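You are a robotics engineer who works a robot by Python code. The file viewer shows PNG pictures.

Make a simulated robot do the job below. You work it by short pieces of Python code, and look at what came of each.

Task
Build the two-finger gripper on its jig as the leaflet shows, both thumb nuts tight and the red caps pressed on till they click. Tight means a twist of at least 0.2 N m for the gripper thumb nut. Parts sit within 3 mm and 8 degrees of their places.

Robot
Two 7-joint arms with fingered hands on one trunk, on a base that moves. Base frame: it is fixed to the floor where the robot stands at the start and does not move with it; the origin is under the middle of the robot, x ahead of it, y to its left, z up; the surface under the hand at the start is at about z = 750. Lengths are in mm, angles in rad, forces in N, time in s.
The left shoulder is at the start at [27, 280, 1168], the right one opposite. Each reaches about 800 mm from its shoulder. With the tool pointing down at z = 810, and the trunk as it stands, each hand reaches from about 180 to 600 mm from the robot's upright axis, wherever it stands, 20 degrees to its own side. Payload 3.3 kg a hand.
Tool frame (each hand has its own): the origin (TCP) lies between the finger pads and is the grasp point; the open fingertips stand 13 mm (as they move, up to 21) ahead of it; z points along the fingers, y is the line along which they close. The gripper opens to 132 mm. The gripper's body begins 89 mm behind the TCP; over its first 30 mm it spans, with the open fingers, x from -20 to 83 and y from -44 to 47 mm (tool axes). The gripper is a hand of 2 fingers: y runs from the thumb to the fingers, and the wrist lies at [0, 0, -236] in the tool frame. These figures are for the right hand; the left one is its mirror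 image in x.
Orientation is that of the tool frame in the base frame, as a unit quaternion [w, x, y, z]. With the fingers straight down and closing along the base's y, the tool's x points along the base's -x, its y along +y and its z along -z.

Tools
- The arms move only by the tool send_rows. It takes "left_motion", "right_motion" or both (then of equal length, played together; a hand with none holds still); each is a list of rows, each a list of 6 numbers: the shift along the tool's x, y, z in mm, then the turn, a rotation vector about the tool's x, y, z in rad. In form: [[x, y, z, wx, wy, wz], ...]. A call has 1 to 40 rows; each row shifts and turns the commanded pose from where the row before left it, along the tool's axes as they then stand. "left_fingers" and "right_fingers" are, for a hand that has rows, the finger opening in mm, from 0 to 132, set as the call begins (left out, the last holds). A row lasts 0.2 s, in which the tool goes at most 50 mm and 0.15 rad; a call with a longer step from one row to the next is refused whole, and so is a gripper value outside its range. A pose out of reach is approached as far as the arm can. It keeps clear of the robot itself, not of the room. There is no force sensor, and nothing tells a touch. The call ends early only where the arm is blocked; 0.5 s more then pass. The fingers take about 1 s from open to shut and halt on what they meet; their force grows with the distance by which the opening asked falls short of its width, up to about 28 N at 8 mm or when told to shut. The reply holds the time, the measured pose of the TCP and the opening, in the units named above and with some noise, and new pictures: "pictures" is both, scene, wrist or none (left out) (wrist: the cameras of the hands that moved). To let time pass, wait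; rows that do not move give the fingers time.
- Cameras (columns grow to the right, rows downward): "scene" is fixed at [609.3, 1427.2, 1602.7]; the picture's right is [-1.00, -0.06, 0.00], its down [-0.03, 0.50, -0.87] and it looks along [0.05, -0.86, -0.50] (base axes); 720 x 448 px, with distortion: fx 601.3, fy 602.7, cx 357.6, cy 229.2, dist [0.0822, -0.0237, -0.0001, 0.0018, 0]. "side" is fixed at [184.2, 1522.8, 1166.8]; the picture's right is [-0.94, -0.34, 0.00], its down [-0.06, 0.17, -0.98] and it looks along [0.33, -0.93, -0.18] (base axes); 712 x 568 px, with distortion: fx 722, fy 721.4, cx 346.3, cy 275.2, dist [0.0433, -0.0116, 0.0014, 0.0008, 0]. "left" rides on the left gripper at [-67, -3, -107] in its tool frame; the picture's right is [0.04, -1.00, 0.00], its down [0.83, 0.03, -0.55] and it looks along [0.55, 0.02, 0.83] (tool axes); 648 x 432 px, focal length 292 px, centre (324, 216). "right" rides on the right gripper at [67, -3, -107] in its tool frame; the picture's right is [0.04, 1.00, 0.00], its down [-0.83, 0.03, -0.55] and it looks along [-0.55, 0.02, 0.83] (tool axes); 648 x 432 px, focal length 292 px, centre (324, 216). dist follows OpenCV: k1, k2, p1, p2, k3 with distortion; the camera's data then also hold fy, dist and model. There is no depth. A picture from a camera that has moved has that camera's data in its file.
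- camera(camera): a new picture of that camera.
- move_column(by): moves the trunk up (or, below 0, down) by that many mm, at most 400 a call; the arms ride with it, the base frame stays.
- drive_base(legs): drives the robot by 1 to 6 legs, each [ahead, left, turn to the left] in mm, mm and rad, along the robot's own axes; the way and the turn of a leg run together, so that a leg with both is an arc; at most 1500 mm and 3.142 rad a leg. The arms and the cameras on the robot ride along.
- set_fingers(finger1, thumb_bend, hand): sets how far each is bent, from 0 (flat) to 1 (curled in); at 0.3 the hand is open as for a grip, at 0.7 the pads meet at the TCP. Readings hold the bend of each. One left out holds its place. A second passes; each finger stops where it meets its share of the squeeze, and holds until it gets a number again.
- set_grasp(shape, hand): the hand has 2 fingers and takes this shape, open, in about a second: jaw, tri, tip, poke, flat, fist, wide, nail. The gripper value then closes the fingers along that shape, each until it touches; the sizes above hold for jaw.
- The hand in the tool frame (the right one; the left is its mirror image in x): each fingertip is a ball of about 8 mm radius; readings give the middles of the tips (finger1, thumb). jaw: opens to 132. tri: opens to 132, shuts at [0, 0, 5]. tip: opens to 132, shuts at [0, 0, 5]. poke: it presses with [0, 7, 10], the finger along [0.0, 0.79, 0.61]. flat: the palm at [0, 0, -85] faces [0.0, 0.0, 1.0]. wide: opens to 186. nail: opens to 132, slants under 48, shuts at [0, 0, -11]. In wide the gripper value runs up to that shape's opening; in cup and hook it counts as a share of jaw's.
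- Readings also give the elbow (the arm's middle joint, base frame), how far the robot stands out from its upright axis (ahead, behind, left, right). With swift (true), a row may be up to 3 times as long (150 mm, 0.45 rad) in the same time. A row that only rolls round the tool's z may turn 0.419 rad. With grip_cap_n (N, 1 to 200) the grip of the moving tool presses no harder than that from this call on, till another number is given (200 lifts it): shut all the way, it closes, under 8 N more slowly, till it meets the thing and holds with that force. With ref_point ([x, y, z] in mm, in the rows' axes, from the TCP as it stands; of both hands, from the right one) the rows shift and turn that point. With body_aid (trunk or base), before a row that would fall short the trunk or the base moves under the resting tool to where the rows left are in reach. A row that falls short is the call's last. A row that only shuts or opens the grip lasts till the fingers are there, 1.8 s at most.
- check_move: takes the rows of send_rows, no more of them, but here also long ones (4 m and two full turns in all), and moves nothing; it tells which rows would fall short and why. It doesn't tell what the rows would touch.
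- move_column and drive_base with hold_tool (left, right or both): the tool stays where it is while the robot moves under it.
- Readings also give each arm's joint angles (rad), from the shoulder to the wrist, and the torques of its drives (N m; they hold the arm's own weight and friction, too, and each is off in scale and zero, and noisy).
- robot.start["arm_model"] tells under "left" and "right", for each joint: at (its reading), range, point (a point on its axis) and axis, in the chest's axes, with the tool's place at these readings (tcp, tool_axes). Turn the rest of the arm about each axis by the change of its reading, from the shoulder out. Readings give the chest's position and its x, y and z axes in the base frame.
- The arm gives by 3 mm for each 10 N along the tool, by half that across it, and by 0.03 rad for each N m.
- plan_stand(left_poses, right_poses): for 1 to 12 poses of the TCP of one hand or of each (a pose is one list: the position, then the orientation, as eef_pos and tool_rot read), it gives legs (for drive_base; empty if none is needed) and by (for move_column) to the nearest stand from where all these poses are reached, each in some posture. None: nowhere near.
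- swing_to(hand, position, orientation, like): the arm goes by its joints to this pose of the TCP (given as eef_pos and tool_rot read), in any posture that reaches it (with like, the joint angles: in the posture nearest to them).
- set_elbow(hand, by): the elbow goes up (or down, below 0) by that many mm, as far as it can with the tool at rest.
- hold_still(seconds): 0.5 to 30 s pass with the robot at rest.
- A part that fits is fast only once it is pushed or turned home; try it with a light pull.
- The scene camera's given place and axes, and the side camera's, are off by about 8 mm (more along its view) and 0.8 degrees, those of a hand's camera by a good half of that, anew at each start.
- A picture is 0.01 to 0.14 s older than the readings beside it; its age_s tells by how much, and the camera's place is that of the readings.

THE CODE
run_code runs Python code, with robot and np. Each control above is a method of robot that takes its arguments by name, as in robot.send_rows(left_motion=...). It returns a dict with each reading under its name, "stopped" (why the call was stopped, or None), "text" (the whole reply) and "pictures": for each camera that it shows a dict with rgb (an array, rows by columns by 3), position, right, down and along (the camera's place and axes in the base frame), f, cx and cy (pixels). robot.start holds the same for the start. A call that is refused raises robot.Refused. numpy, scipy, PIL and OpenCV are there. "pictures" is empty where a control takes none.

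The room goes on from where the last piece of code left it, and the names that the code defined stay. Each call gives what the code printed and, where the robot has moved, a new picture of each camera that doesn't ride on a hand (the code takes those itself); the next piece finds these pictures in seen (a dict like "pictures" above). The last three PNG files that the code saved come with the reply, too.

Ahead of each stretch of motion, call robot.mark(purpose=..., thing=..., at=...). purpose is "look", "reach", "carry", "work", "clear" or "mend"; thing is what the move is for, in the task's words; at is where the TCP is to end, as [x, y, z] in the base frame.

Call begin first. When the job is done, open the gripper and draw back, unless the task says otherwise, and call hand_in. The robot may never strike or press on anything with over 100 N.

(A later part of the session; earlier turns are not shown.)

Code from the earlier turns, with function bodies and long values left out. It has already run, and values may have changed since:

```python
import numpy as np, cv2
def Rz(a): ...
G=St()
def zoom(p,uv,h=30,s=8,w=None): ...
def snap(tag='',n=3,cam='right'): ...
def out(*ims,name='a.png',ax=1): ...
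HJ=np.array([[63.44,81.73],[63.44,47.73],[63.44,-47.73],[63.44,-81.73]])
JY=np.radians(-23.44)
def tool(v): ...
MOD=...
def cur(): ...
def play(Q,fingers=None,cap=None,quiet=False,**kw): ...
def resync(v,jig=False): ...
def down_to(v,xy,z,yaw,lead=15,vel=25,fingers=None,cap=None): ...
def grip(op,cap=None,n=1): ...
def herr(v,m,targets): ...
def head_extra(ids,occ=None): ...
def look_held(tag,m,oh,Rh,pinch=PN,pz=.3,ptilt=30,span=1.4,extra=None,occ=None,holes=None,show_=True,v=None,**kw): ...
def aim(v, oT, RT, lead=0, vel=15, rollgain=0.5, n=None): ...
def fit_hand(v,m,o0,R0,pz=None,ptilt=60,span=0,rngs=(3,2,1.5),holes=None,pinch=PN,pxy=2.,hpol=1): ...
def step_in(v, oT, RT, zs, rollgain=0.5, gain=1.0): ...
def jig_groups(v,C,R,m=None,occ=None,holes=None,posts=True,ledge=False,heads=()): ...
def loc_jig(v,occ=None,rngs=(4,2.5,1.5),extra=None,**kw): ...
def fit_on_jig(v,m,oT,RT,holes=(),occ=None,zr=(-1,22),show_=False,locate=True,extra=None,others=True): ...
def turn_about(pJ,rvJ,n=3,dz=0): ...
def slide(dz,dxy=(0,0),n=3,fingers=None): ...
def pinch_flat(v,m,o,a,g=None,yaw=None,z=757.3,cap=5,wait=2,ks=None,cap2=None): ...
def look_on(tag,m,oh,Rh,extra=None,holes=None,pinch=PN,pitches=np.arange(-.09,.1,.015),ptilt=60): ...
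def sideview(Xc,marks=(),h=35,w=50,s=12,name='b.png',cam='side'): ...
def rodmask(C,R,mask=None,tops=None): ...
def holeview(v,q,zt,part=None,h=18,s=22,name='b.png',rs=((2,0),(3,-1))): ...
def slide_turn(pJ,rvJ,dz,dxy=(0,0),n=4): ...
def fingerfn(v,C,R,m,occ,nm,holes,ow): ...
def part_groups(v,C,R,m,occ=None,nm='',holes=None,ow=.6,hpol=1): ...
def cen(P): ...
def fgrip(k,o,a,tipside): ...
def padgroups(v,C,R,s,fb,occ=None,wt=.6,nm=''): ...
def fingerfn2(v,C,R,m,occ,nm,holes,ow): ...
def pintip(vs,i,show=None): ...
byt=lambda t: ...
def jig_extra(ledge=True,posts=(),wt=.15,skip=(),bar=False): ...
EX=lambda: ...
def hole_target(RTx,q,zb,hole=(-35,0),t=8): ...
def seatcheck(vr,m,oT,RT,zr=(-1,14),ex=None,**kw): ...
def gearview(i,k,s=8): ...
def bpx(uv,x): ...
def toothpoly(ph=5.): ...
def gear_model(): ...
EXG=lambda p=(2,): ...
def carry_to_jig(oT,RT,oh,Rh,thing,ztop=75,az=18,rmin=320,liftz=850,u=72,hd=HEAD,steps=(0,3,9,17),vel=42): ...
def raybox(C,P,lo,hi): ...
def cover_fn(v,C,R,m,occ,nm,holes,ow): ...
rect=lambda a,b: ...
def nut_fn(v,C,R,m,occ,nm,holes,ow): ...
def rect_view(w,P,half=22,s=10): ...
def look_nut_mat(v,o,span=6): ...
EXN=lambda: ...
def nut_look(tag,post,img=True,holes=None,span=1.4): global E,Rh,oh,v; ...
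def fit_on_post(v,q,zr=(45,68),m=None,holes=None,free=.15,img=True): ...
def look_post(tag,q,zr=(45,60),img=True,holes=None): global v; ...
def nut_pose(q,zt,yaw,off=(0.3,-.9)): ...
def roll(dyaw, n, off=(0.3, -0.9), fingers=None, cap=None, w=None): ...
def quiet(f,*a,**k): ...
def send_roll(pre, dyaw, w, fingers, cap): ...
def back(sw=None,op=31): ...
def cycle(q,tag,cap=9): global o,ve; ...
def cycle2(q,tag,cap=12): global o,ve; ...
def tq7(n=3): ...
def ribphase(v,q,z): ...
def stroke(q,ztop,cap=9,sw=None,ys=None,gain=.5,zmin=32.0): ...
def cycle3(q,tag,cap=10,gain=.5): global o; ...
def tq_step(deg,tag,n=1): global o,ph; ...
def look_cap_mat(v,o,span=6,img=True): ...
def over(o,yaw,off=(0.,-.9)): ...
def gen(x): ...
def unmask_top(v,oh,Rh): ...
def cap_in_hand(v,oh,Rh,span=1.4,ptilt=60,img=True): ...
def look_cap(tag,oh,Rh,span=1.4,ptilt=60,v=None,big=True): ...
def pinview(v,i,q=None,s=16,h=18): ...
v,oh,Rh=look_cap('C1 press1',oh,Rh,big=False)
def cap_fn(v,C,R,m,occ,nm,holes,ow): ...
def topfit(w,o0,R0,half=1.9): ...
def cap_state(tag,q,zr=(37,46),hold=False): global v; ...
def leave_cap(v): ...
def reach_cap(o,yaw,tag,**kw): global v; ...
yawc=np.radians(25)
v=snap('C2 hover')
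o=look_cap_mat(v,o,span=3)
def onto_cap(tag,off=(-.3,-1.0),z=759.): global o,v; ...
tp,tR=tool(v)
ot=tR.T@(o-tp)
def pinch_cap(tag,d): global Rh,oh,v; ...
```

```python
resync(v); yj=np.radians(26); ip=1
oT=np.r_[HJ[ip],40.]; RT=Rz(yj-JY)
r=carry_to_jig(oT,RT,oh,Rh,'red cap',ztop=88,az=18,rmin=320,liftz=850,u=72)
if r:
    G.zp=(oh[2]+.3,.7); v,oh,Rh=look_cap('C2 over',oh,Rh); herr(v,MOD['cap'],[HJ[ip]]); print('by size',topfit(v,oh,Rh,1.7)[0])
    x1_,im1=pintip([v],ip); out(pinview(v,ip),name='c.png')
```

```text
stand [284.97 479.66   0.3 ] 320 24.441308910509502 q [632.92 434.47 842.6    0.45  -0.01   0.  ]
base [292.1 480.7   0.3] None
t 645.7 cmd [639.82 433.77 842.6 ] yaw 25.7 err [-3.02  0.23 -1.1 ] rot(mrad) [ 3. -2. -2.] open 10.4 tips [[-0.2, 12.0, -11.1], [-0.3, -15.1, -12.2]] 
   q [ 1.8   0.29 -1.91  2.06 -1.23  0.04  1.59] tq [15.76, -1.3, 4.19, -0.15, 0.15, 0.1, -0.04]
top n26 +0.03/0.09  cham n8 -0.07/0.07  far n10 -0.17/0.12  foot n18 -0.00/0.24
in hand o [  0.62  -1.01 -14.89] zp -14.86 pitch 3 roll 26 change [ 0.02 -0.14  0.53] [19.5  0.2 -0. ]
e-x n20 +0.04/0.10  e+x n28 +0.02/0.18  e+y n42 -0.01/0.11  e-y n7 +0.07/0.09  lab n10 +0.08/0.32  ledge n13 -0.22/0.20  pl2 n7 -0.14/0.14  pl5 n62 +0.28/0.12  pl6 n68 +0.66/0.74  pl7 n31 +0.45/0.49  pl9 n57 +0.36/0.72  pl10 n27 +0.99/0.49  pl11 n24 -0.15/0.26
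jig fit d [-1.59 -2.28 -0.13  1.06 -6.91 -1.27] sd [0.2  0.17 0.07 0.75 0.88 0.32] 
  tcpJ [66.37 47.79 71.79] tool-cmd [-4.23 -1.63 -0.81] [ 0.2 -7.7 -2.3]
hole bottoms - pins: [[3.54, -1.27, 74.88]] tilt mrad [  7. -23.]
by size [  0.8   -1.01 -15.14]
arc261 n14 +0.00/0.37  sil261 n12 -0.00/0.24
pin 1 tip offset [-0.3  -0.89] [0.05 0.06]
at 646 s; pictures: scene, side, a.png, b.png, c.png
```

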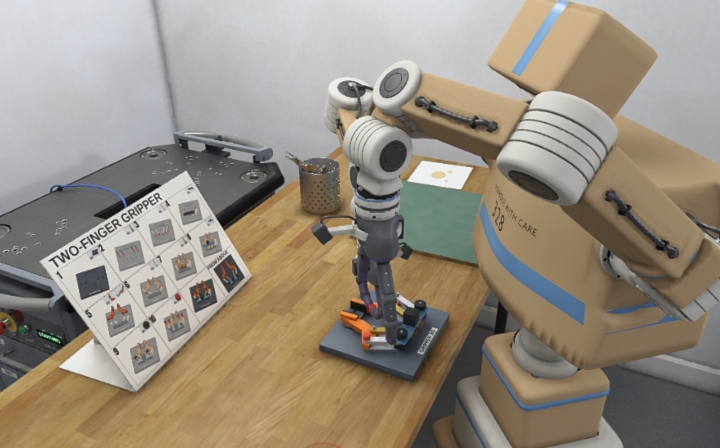

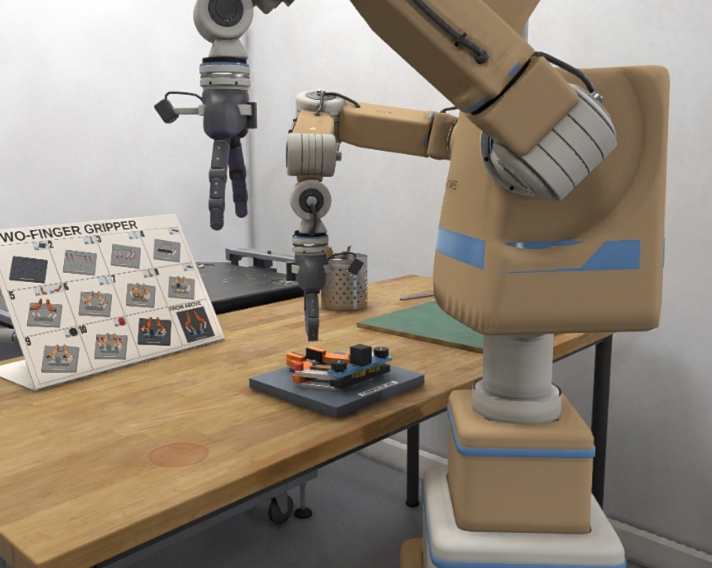

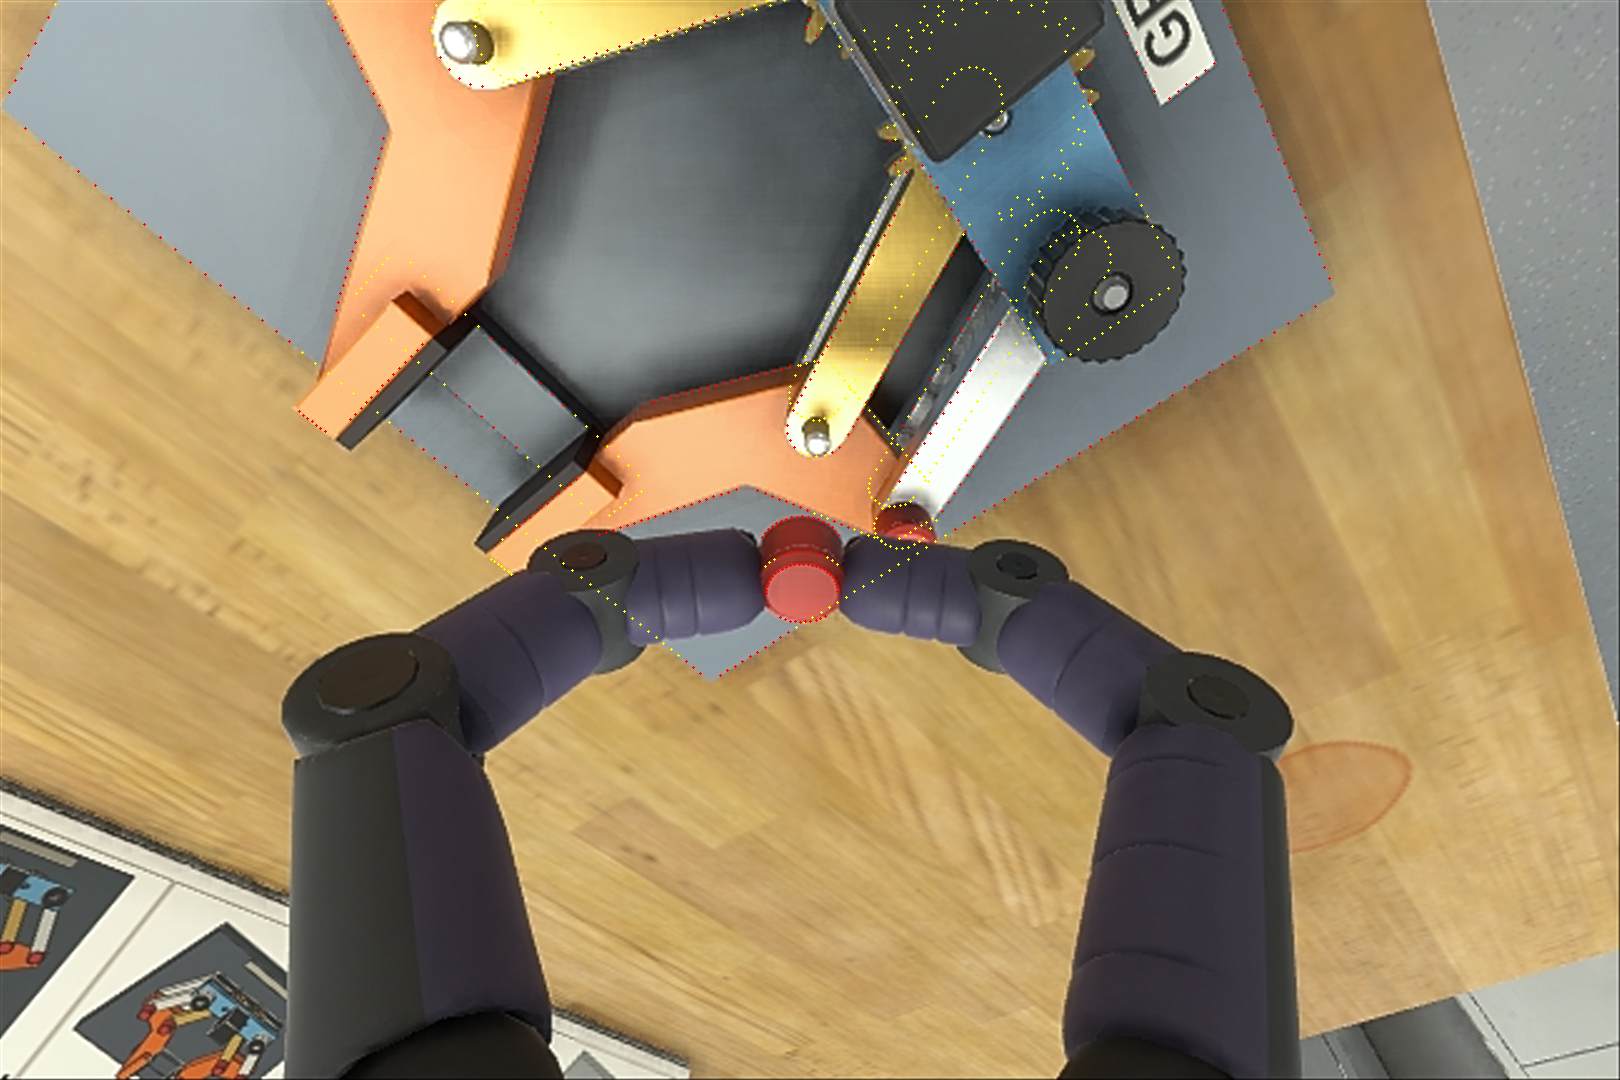

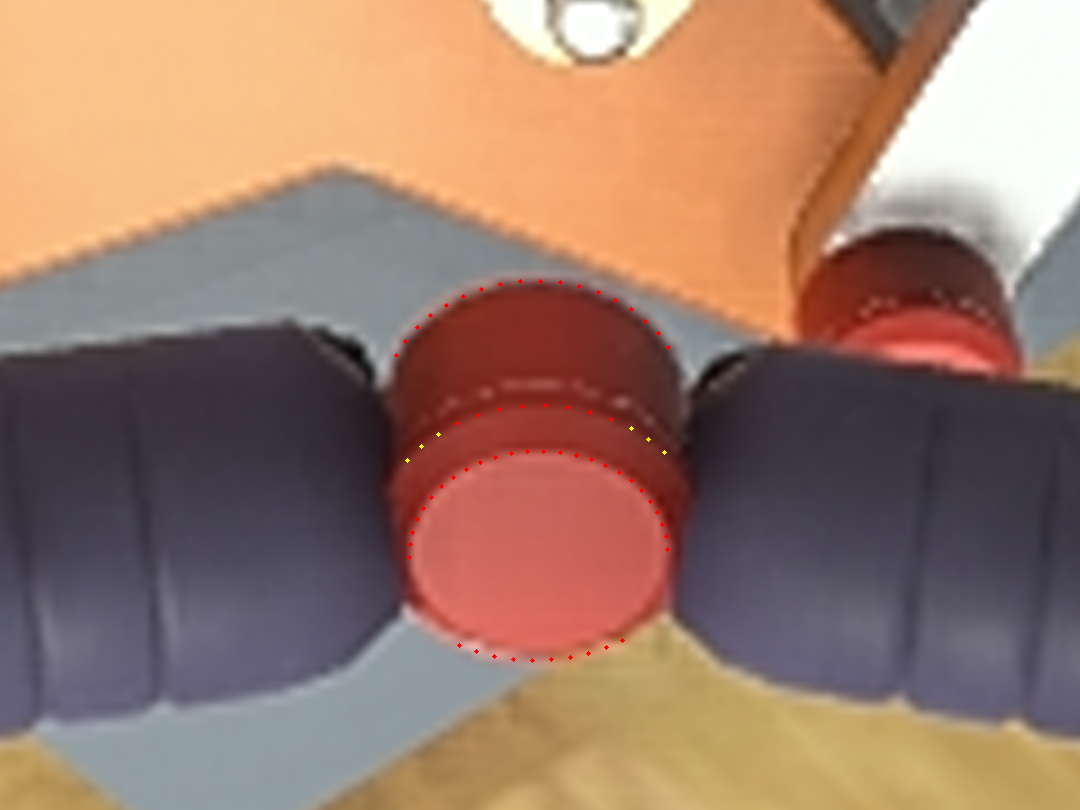

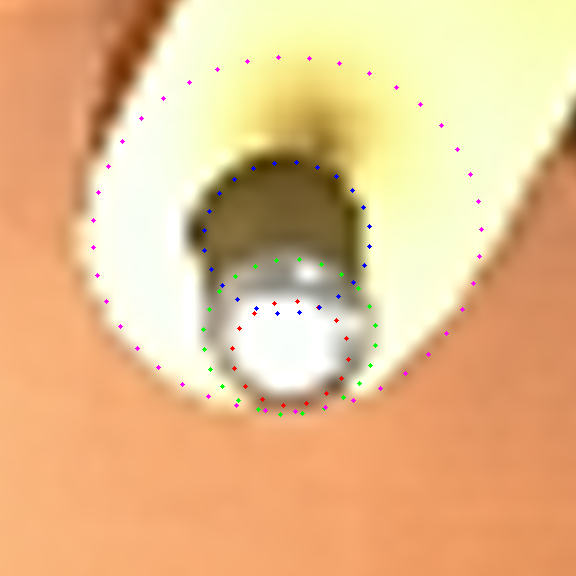

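```python
qp=HJ[1]+[.1,-.1]
aim(v,np.r_[qp,52.3],RT,lead=11,vel=12,rollgain=.3)
G.zp=(oh[2],.5); v,oh,Rh=look_cap('C2 low',oh,Rh); E=herr(v,MOD['cap'],[qp]); print('by size',topfit(v,oh,Rh,1.7)[0])
```

```text
t 647.7 cmd [632.95 434.42 807.42] yaw 26.0 err [2.35 3.08 0.38] rot(mrad) [ 4.  4. -0.] open 10.4 tips [[-0.2, 12.0, -11.1], [-0.3, -15.1, -12.2]] 
   q [ 1.71  0.27 -1.95  2.   -1.19 -0.04  1.54] tq [16.0, -1.34, 3.92, 0.89, 0.08, -0.08, -0.04]
top n26 +0.02/0.07  cham n9 -0.10/0.04  far n10 -0.07/0.10  foot n10 +0.00/0.09
in hand o [  0.68  -1.   -14.95] zp -14.94 pitch 1 roll 14 change [ 0.07  0.07 -0.08] [-12.1   1.3   0.1]
e-x n20 +0.08/0.11  e+x n25 +0.23/0.31  e+y n40 -0.09/0.12  lab n10 +0.34/0.23  ledge n14 -0.15/0.19  pl1 n13 -0.29/0.16  pl2 n15 -0.16/0.18  pl5 n19 +0.57/0.05  pl6 n68 +0.08/1.06  pl7 n23 +0.51/0.28  pl9 n49 +0.46/0.71  pl10 n28 +0.84/0.38  pl11 n24 +0.01/0.43
jig fit d [-2.35 -2.02  0.    0.67 -4.85 -3.88] sd [0.15 0.13 0.06 0.69 0.69 0.5 ] 
  tcpJ [62.53 50.76 38.  ] tool-cmd [0.31 1.98 0.58] [ 2.   0.  -4.1]
hole bottoms - pins: [[-0.54, 1.85, 41.14]] tilt mrad [-0. -2.]
by size [  0.85  -1.   -15.18]
at 648 s; pictures: scene, side, a.png, b.png
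```

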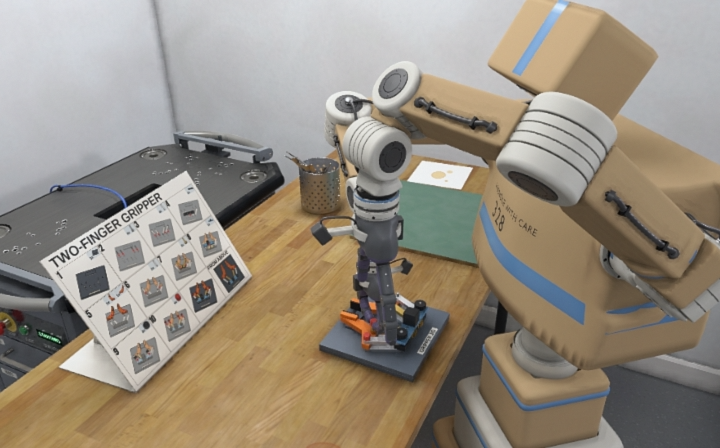

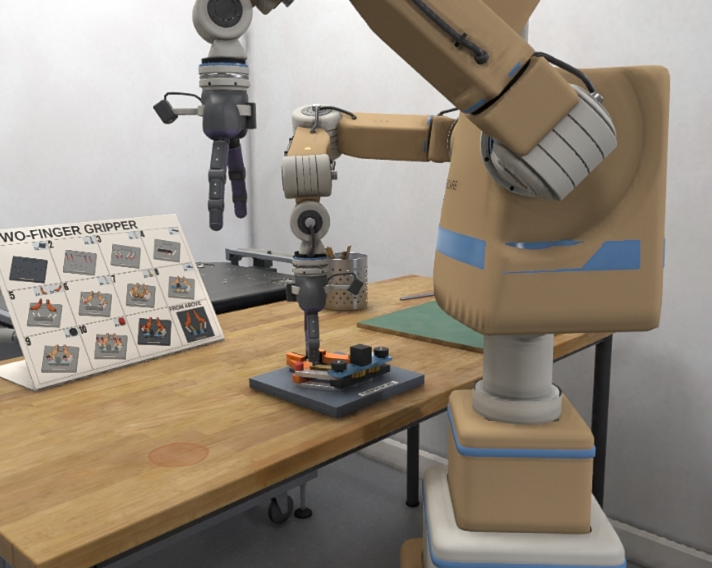

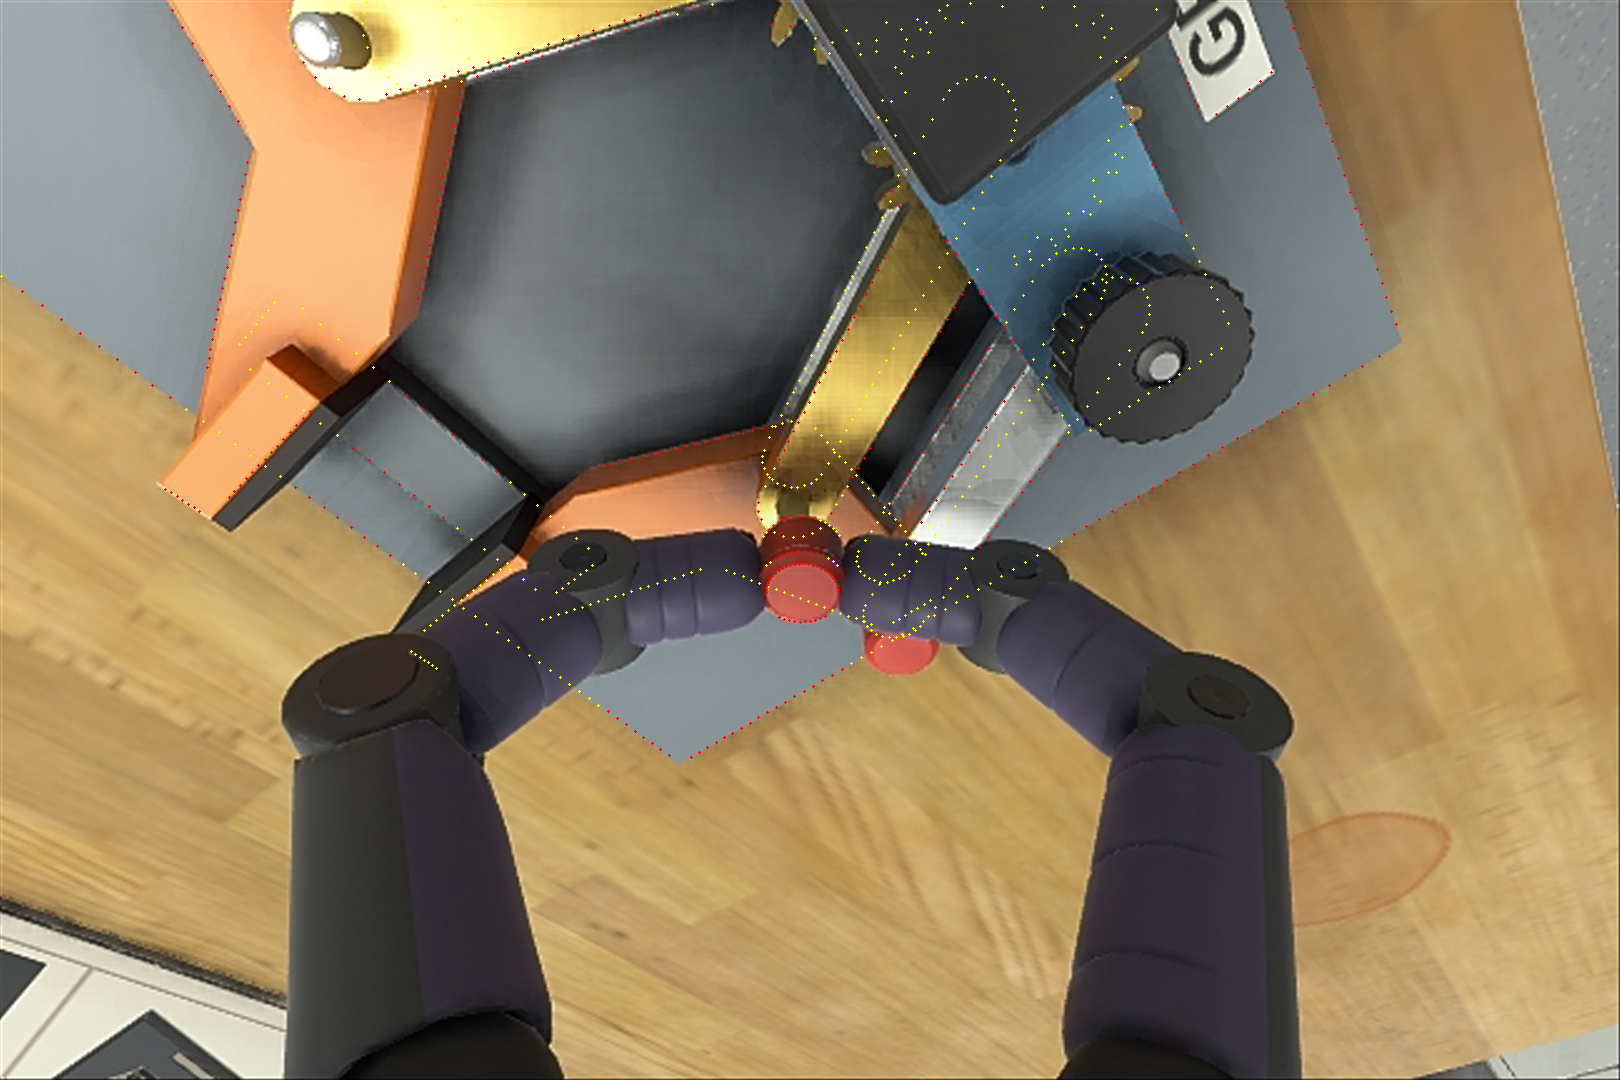

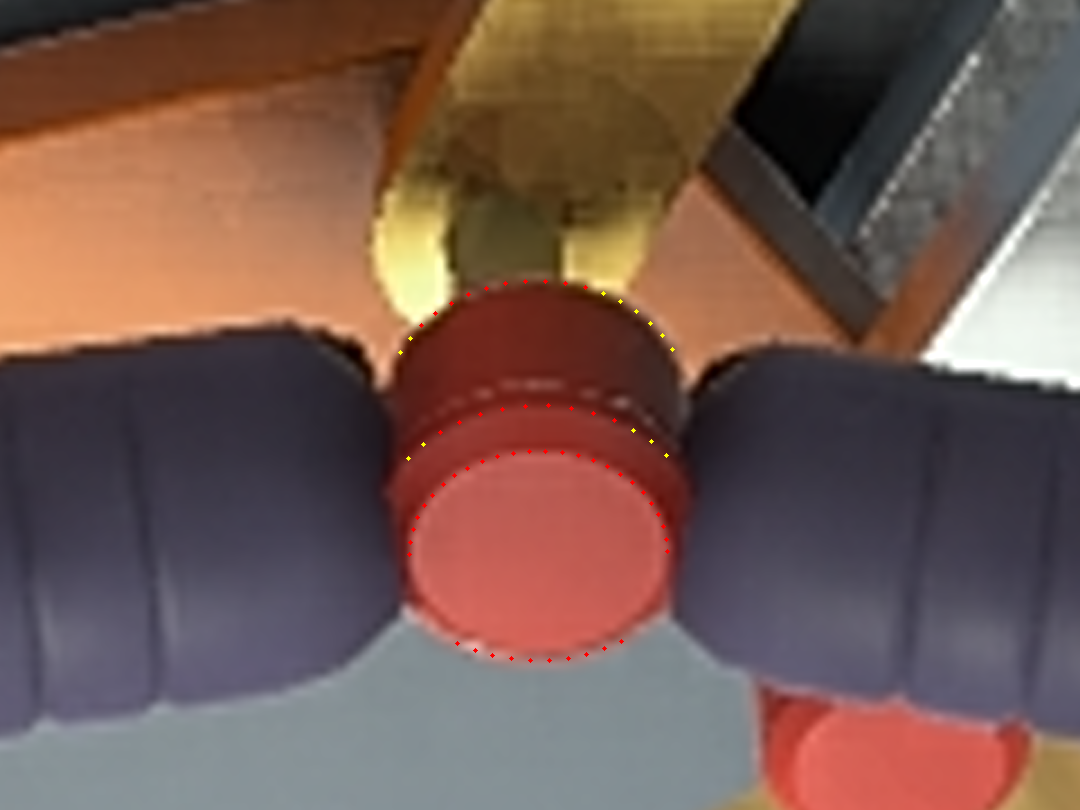

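```python
def nudge(d,zs):
    resync(v,True); s=cur(); dw=Rz(JY)@np.r_[d,0]
    return play([s+np.r_[dw[:2],z,0,0,0] for z in zs])
nudge(-.85*E[0,:2],[-1.3,-2.7])
G.zp=(oh[2],.5); v,oh,Rh=look_cap('C2 low2',oh,Rh,big=False); E=herr(v,MOD['cap'],[qp])
```

```text
t 648.3 cmd [633.05 434.77 805.3 ] yaw 25.8 err [ 2.45 -0.47 -0.  ] rot(mrad) [3. 6. 4.] open 10.4 tips [[-0.2, 12.0, -11.1], [-0.3, -15.1, -12.2]] 
   q [ 1.71  0.28 -1.96  2.   -1.19 -0.05  1.53] tq [17.15, -1.15, 4.29, 0.74, 0.06, 0.1, 0.1]
top n26 +0.02/0.07  cham n9 -0.06/0.06  far n10 -0.13/0.13  foot n10 -0.04/0.20
in hand o [  0.66  -0.99 -14.94] zp -14.94 pitch 5 roll 8 change [-0.05  0.03  0.  ] [-5.7 -4.1 -0. ]
e-x n20 +0.06/0.07  e+x n26 +0.27/0.30  e+y n41 -0.09/0.06  lab n9 +0.33/0.10  ledge n13 -0.00/0.15  pl0 n14 +0.17/0.23  pl2 n15 -0.04/0.17  pl5 n20 +0.57/0.06  pl6 n68 +0.09/0.99  pl7 n21 +0.59/0.16  pl9 n40 -0.44/0.55  pl10 n28 +0.78/0.22  pl11 n25 +0.47/0.77
jig fit d [-2.4  -1.25 -0.62  0.27 -5.44 -2.9 ] sd [0.15 0.12 0.06 0.66 0.66 0.5 ] 
  tcpJ [63.64 48.95 34.68] tool-cmd [ 0.5  -0.49 -0.62] [0.1 1.  0.3]
hole bottoms - pins: [[0.57, 0.14, 37.81]] tilt mrad [3. 4.]
at 648 s; pictures: scene, side, b.png
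```

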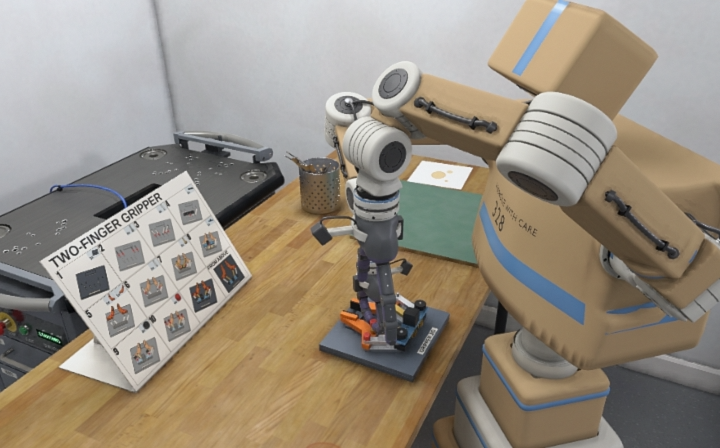

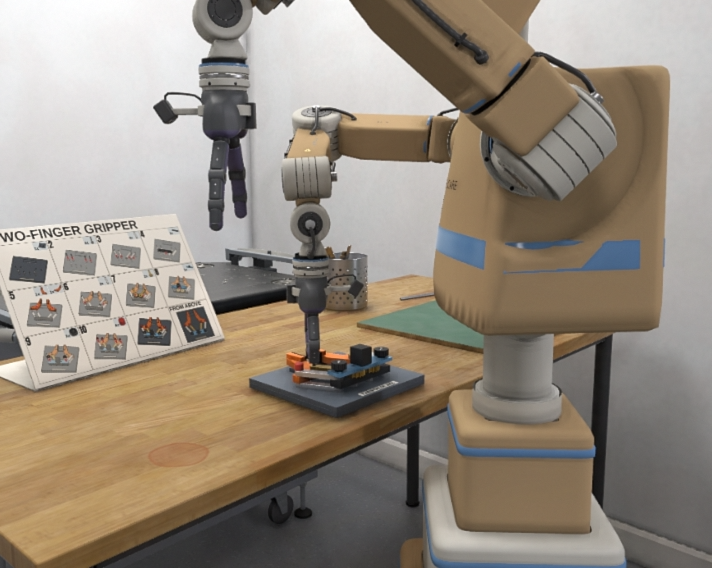

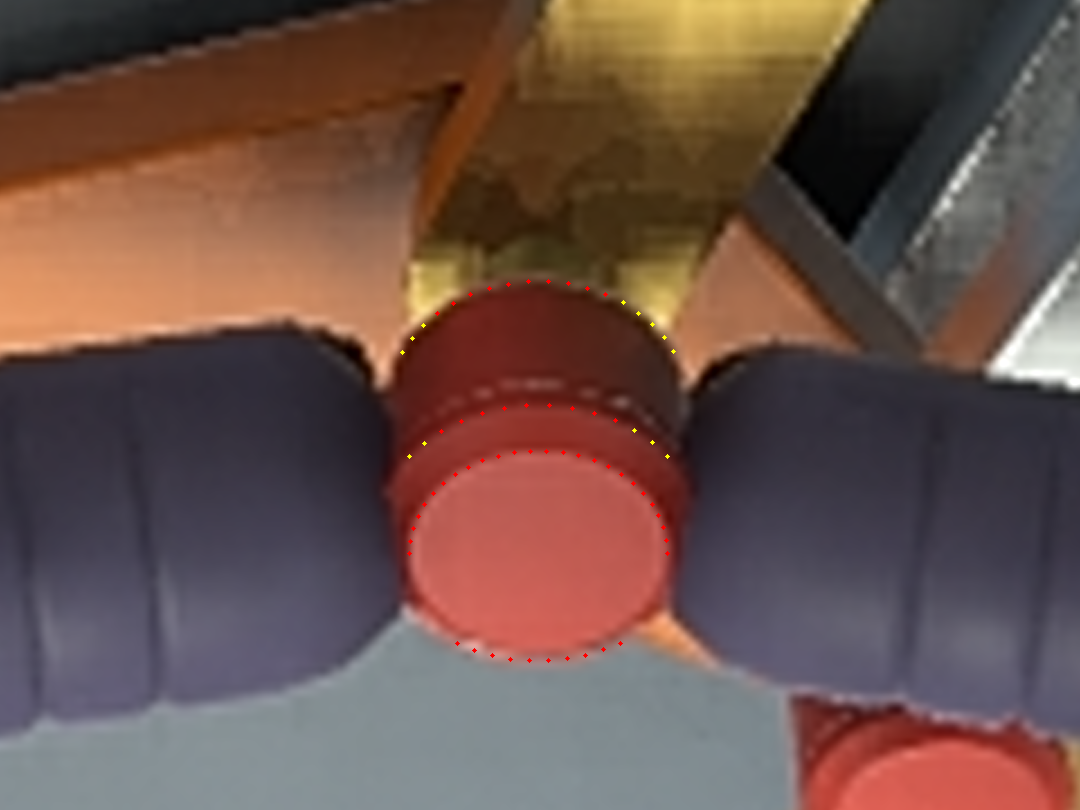

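```python
nudge(-.6*E[0,:2],[-1.,-2.7,-4.7,-6.5])
G.zp=(oh[2],.8); v,oh,Rh=look_cap('C2 enter',oh,Rh,big=False); E=herr(v,MOD['cap'],[qp]); print('by size',topfit(v,oh,Rh,1.7)[0])
```

```text
t 649.4 cmd [633.21 434.34 798.18] yaw 25.8 err [ 1.39  1.96 -1.58] rot(mrad) [2. 3. 2.] open 8.6 tips [[0.3, 11.0, -10.9], [0.2, -13.5, -12.9]] 
   q [ 1.69  0.28 -1.97  1.98 -1.18 -0.07  1.52] tq [16.03, -0.67, 3.35, 1.42, -0.39, 0.14, 0.06]
top n26 +0.04/0.17  cham n9 +0.01/0.07  far n9 -0.42/0.43  foot n15 -0.06/0.20
in hand o [  0.99  -0.05 -15.6 ] zp -15.64 pitch 40 roll 148 change [ 0.16  0.24 -0.6 ] [139.9 -34.6  -1.1]
e-x n20 +0.08/0.08  e+x n24 +0.22/0.32  e+y n39 -0.10/0.06  lab n9 +0.33/0.10  ledge n14 +0.05/0.47  pl1 n12 -0.03/0.10  pl2 n14 -0.00/0.17  pl5 n24 +0.59/0.12  pl6 n68 +0.18/0.87  pl7 n16 +0.68/0.14  pl9 n40 +0.64/0.79  pl10 n28 +0.74/0.33  pl11 n21 +0.40/0.57
jig fit d [-1.61 -2.46  0.12  0.99 -4.12 -2.45] sd [0.14 0.12 0.06 0.66 0.63 0.49] 
  tcpJ [62.84 48.92 27.41] tool-cmd [-0.39  0.23 -0.78] [ 0.6 -0.5 -0.6]
hole bottoms - pins: [[0.36, -0.3, 31.33]] tilt mrad [  38. -135.]
by size [  2.22  -0.06 -17.31]
at 649 s; pictures: scene, side, b.png
```

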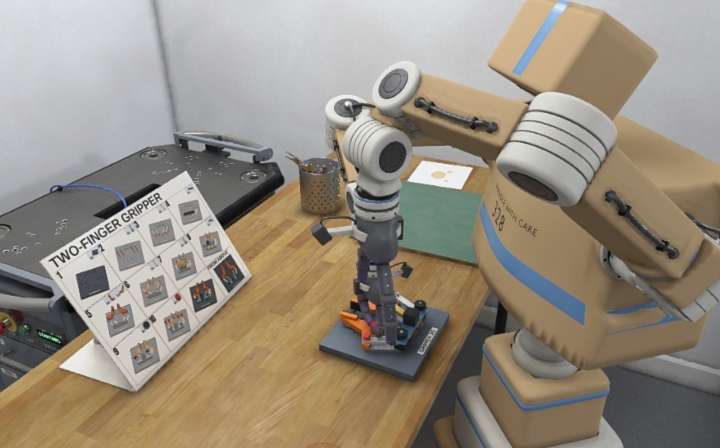

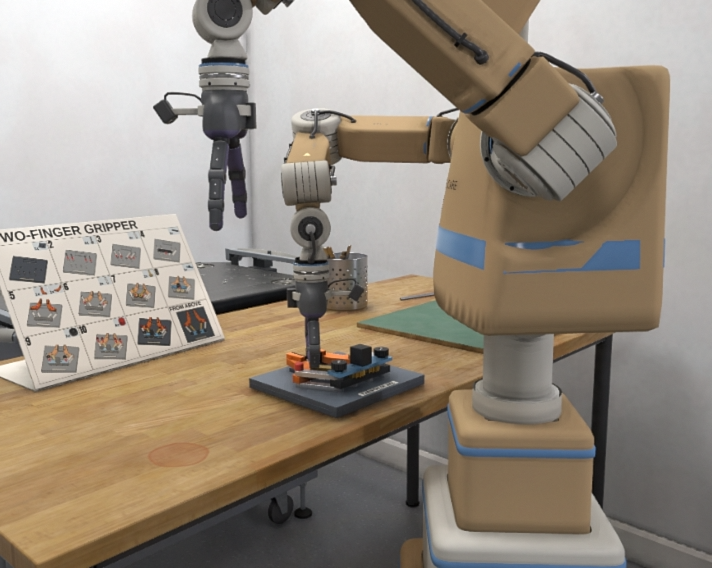

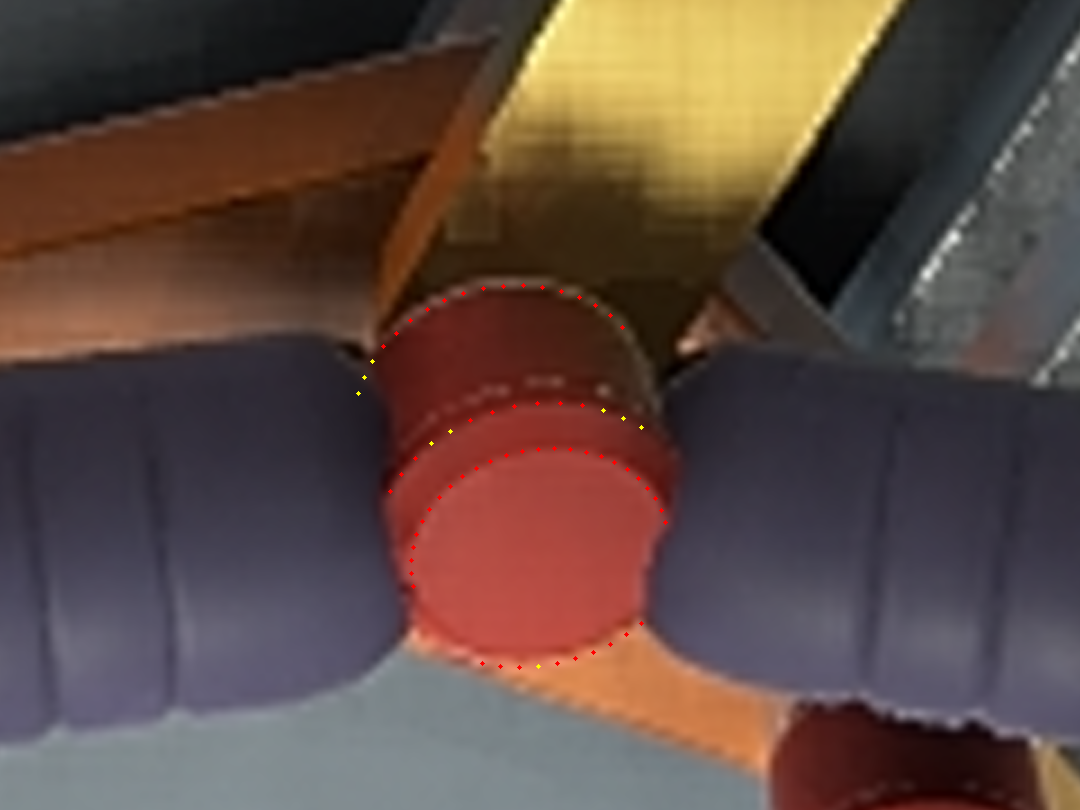

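```python
G.rollsd=200; G.zp=(-15.6,2.); MOD['cap']['fa']=.3; MOD['cap']['ta']=1.35
oh2,Rh2=cap_in_hand(v,oh,Rh,span=0,ptilt=100); v['pJ']=(v['tJ']+v['tRJ']@oh2,v['tRJ']@Rh2); E=herr(v,MOD['cap'],[qp]); print('top',v['pJ'][0]-np.r_[qp,0])
print('pin axis in tool',v['tRJ'].T@(np.r_[qp,34]-v['tJ']))
MOD['cap']['fa']=.55; MOD['cap']['ta']=1.55
v2=snap('C2 enter b'); out(zoom(v,(321,222),40,7,45),zoom(v2,(321,222),40,7,45),name='a.png')
```

```text
top n26 +0.04/0.16  cham n9 -0.04/0.06  far n8 -0.45/0.28  foot n14 -0.05/0.13
in hand o [  1.32  -0.07 -16.06] zp -16.10 pitch 40 roll 162 change [ 0.33 -0.1  -0.45] [15.  -0.3  0.1]
hole bottoms - pins: [[0.3, -0.68, 31.81]] tilt mrad [  38. -150.]
top [-1.33  0.13 43.46]
pin axis in tool [ 0.53 -1.29 -6.61]
at 649 s; pictures: b.png, a.png
```

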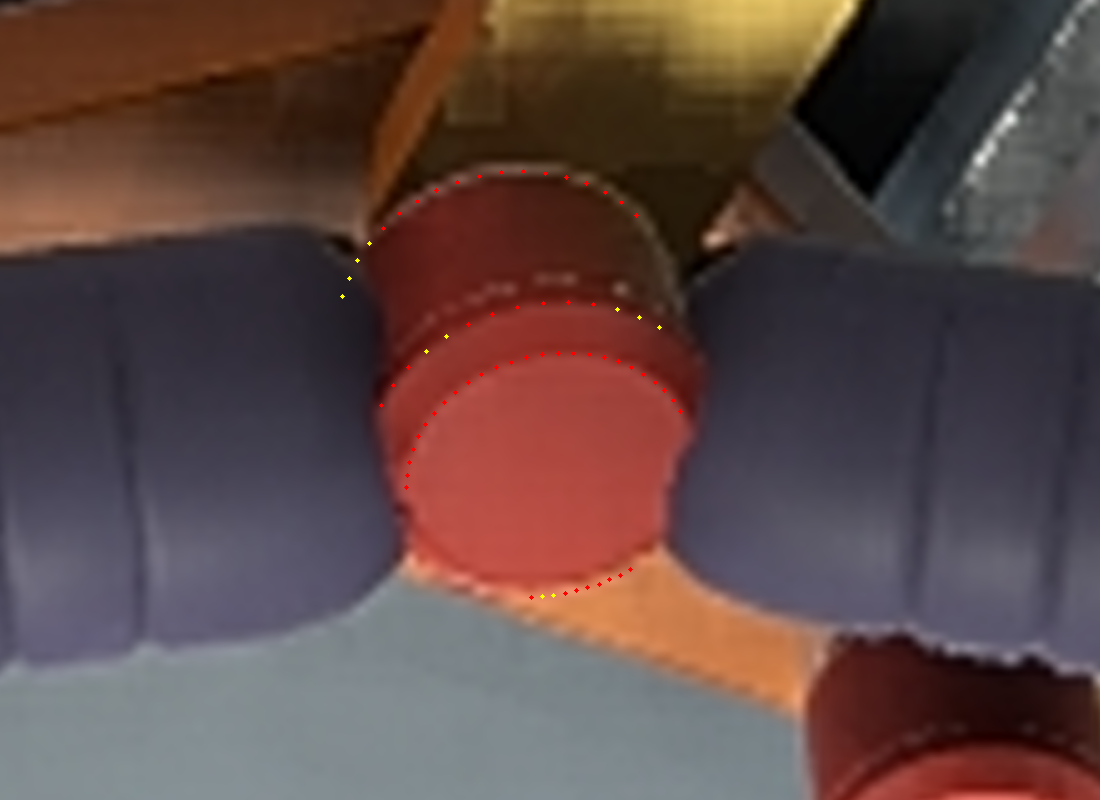

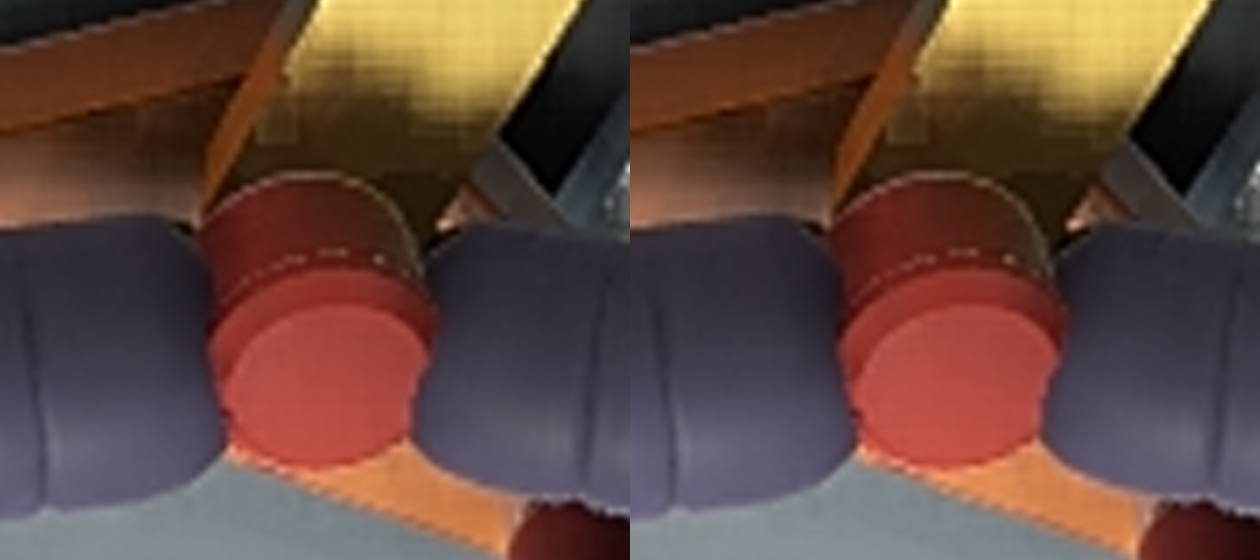

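```python
oh,Rh=oh2,Rh2
nudge([.6,-.4],[-.8,-1.8,-2.8])
G.zp=(oh[2],1.); v,oh,Rh=look_cap('C2 enter2',oh,Rh,big=False,ptilt=100); E=herr(v,MOD['cap'],[qp]); print('top',v['pJ'][0]-np.r_[qp,0],'pin axis in tool',v['tRJ'].T@(np.r_[qp,34]-v['tJ']))
```

```text
t 650.2 cmd [633.21 433.97 794.61] yaw 25.8 err [ 2.39 -0.07  0.39] rot(mrad) [-2.  7.  2.] open 8.1 tips [[-0.5, 10.1, -12.4], [-0.4, -13.1, -12.5]] 
   q [ 1.68  0.28 -1.97  1.98 -1.18 -0.07  1.52] tq [15.34, -0.92, 3.31, 0.65, -0.7, 0.04, -0.04]
top n26 +0.01/0.11  cham n7 +0.05/0.04  far n8 +0.67/1.05  foot n11 +0.03/0.20
in hand o [  1.42  -0.72 -16.45] zp -16.52 pitch 62 roll 18 change [-0.04  0.23 -0.49] [-145.7  -22.2   -0.2]
e-x n20 +0.11/0.08  e+x n25 +0.24/0.35  e+y n37 -0.11/0.08  lab n8 +0.37/0.08  ledge n12 -0.08/0.21  pl0 n12 +0.24/0.20  pl1 n8 +0.06/0.06  pl2 n14 -0.07/0.17  pl5 n28 +0.62/0.11  pl6 n68 +0.19/0.90  pl7 n16 +0.60/0.25  pl9 n38 -0.01/1.12  pl10 n29 +0.81/0.43  pl11 n22 +0.39/0.94
jig fit d [-2.39 -1.63 -0.02  2.17 -5.16 -2.83] sd [0.13 0.11 0.06 0.64 0.62 0.49] 
  tcpJ [63.93 48.16 25.46] tool-cmd [ 0.31 -0.53  0.85] [-0.9  0.2 -0.6]
hole bottoms - pins: [[0.7, -0.62, 30.12]] tilt mrad [60. -5.]
top [ 0.19 -1.12 41.9 ] pin axis in tool [ 0.68  0.06 -8.54]
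at 650 s; pictures: scene, side, b.png
```

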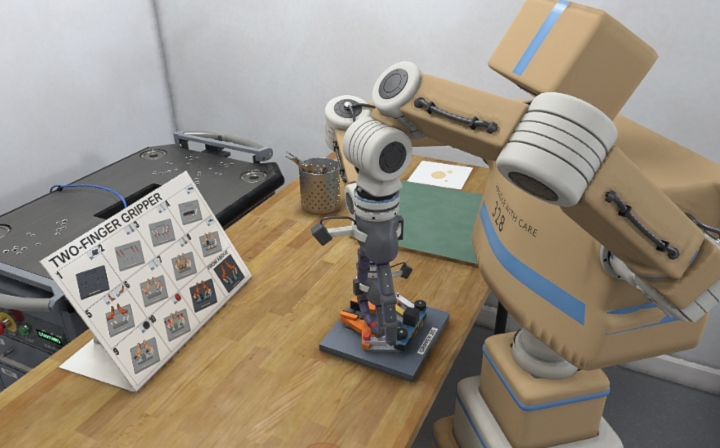

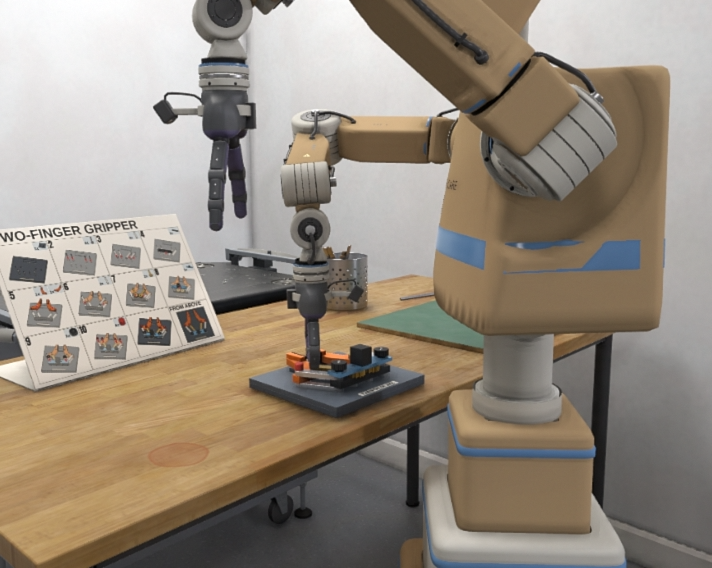

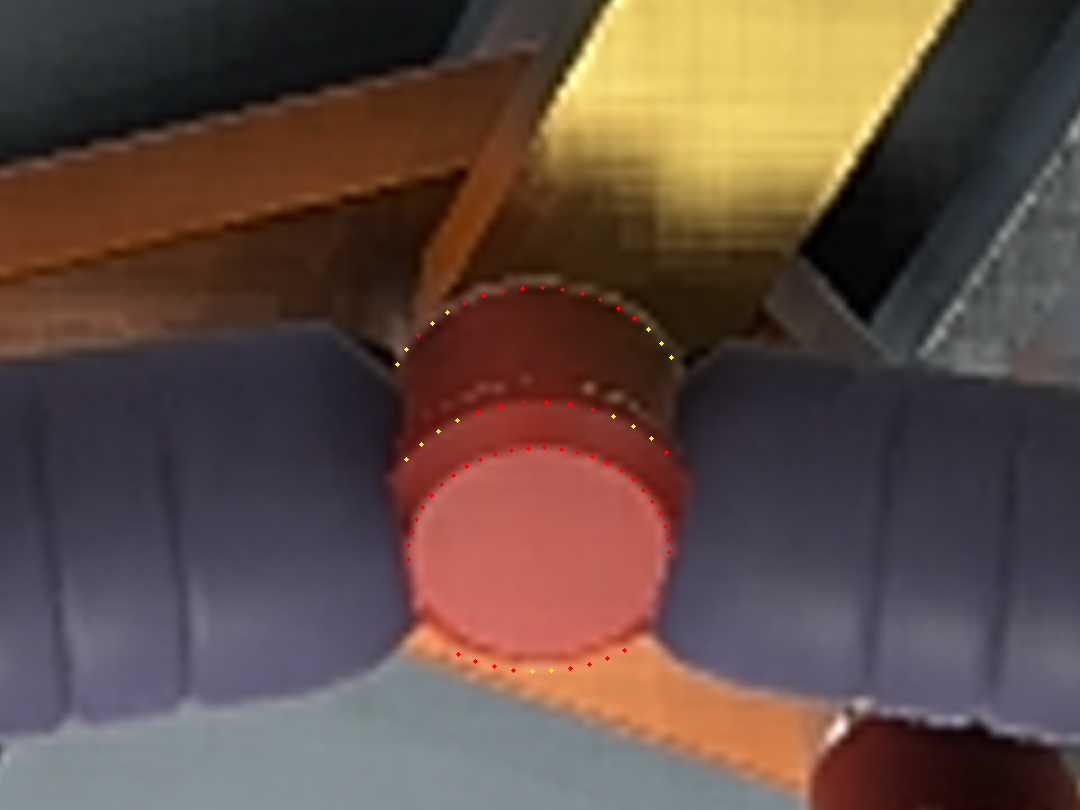

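```python
G.rollsd=60
def press_cap(tag,dz=5.,cap=10,dx=.5,dy=0.):
    resync(v,True); s=cur(); d=G.R@np.array([dx,dy,0]); 
    robot.mark(purpose='work',thing='red cap',at=(s[:3]+[0,0,-dz]).tolist())
    play([s+np.r_[d[:2]*k,-dz*k,0,0,0] for k in (.2,.5,.8,1)],fingers=0,cap=cap)
    return cap_state(tag,qp)
o_,ot=press_cap('C2 press',dy=.4)
```

```text
t 651.3 cmd [632.89 433.58 790.46] yaw 25.7 err [3.21 1.32 1.44] rot(mrad) [-0.  3.  2.] open 8.9 tips [[-0.5, 10.1, -12.4], [0.4, -12.2, -13.1]] 
   q [ 1.68  0.28 -1.97  1.97 -1.18 -0.08  1.51] tq [11.02, -1.6, 2.71, 0.97, 0.46, 0.32, -0.03]
top n26 +0.05/0.08  cham n4 +0.08/0.07  far n4 +0.44/0.13  foot n7 -0.17/0.27
on post: top z 40.24 dxy [ 0.2  -0.39] tilt [ 28. -29.] sd 0.31 in tool [  0.92  -0.61 -16.88]
tcpJ [63.73 48.45 23.37] by size: tool [  1.45  -0.65 -17.4 ] J-q [-0.12 -0.81 40.76]
at 651 s; pictures: scene, side, b.png
```

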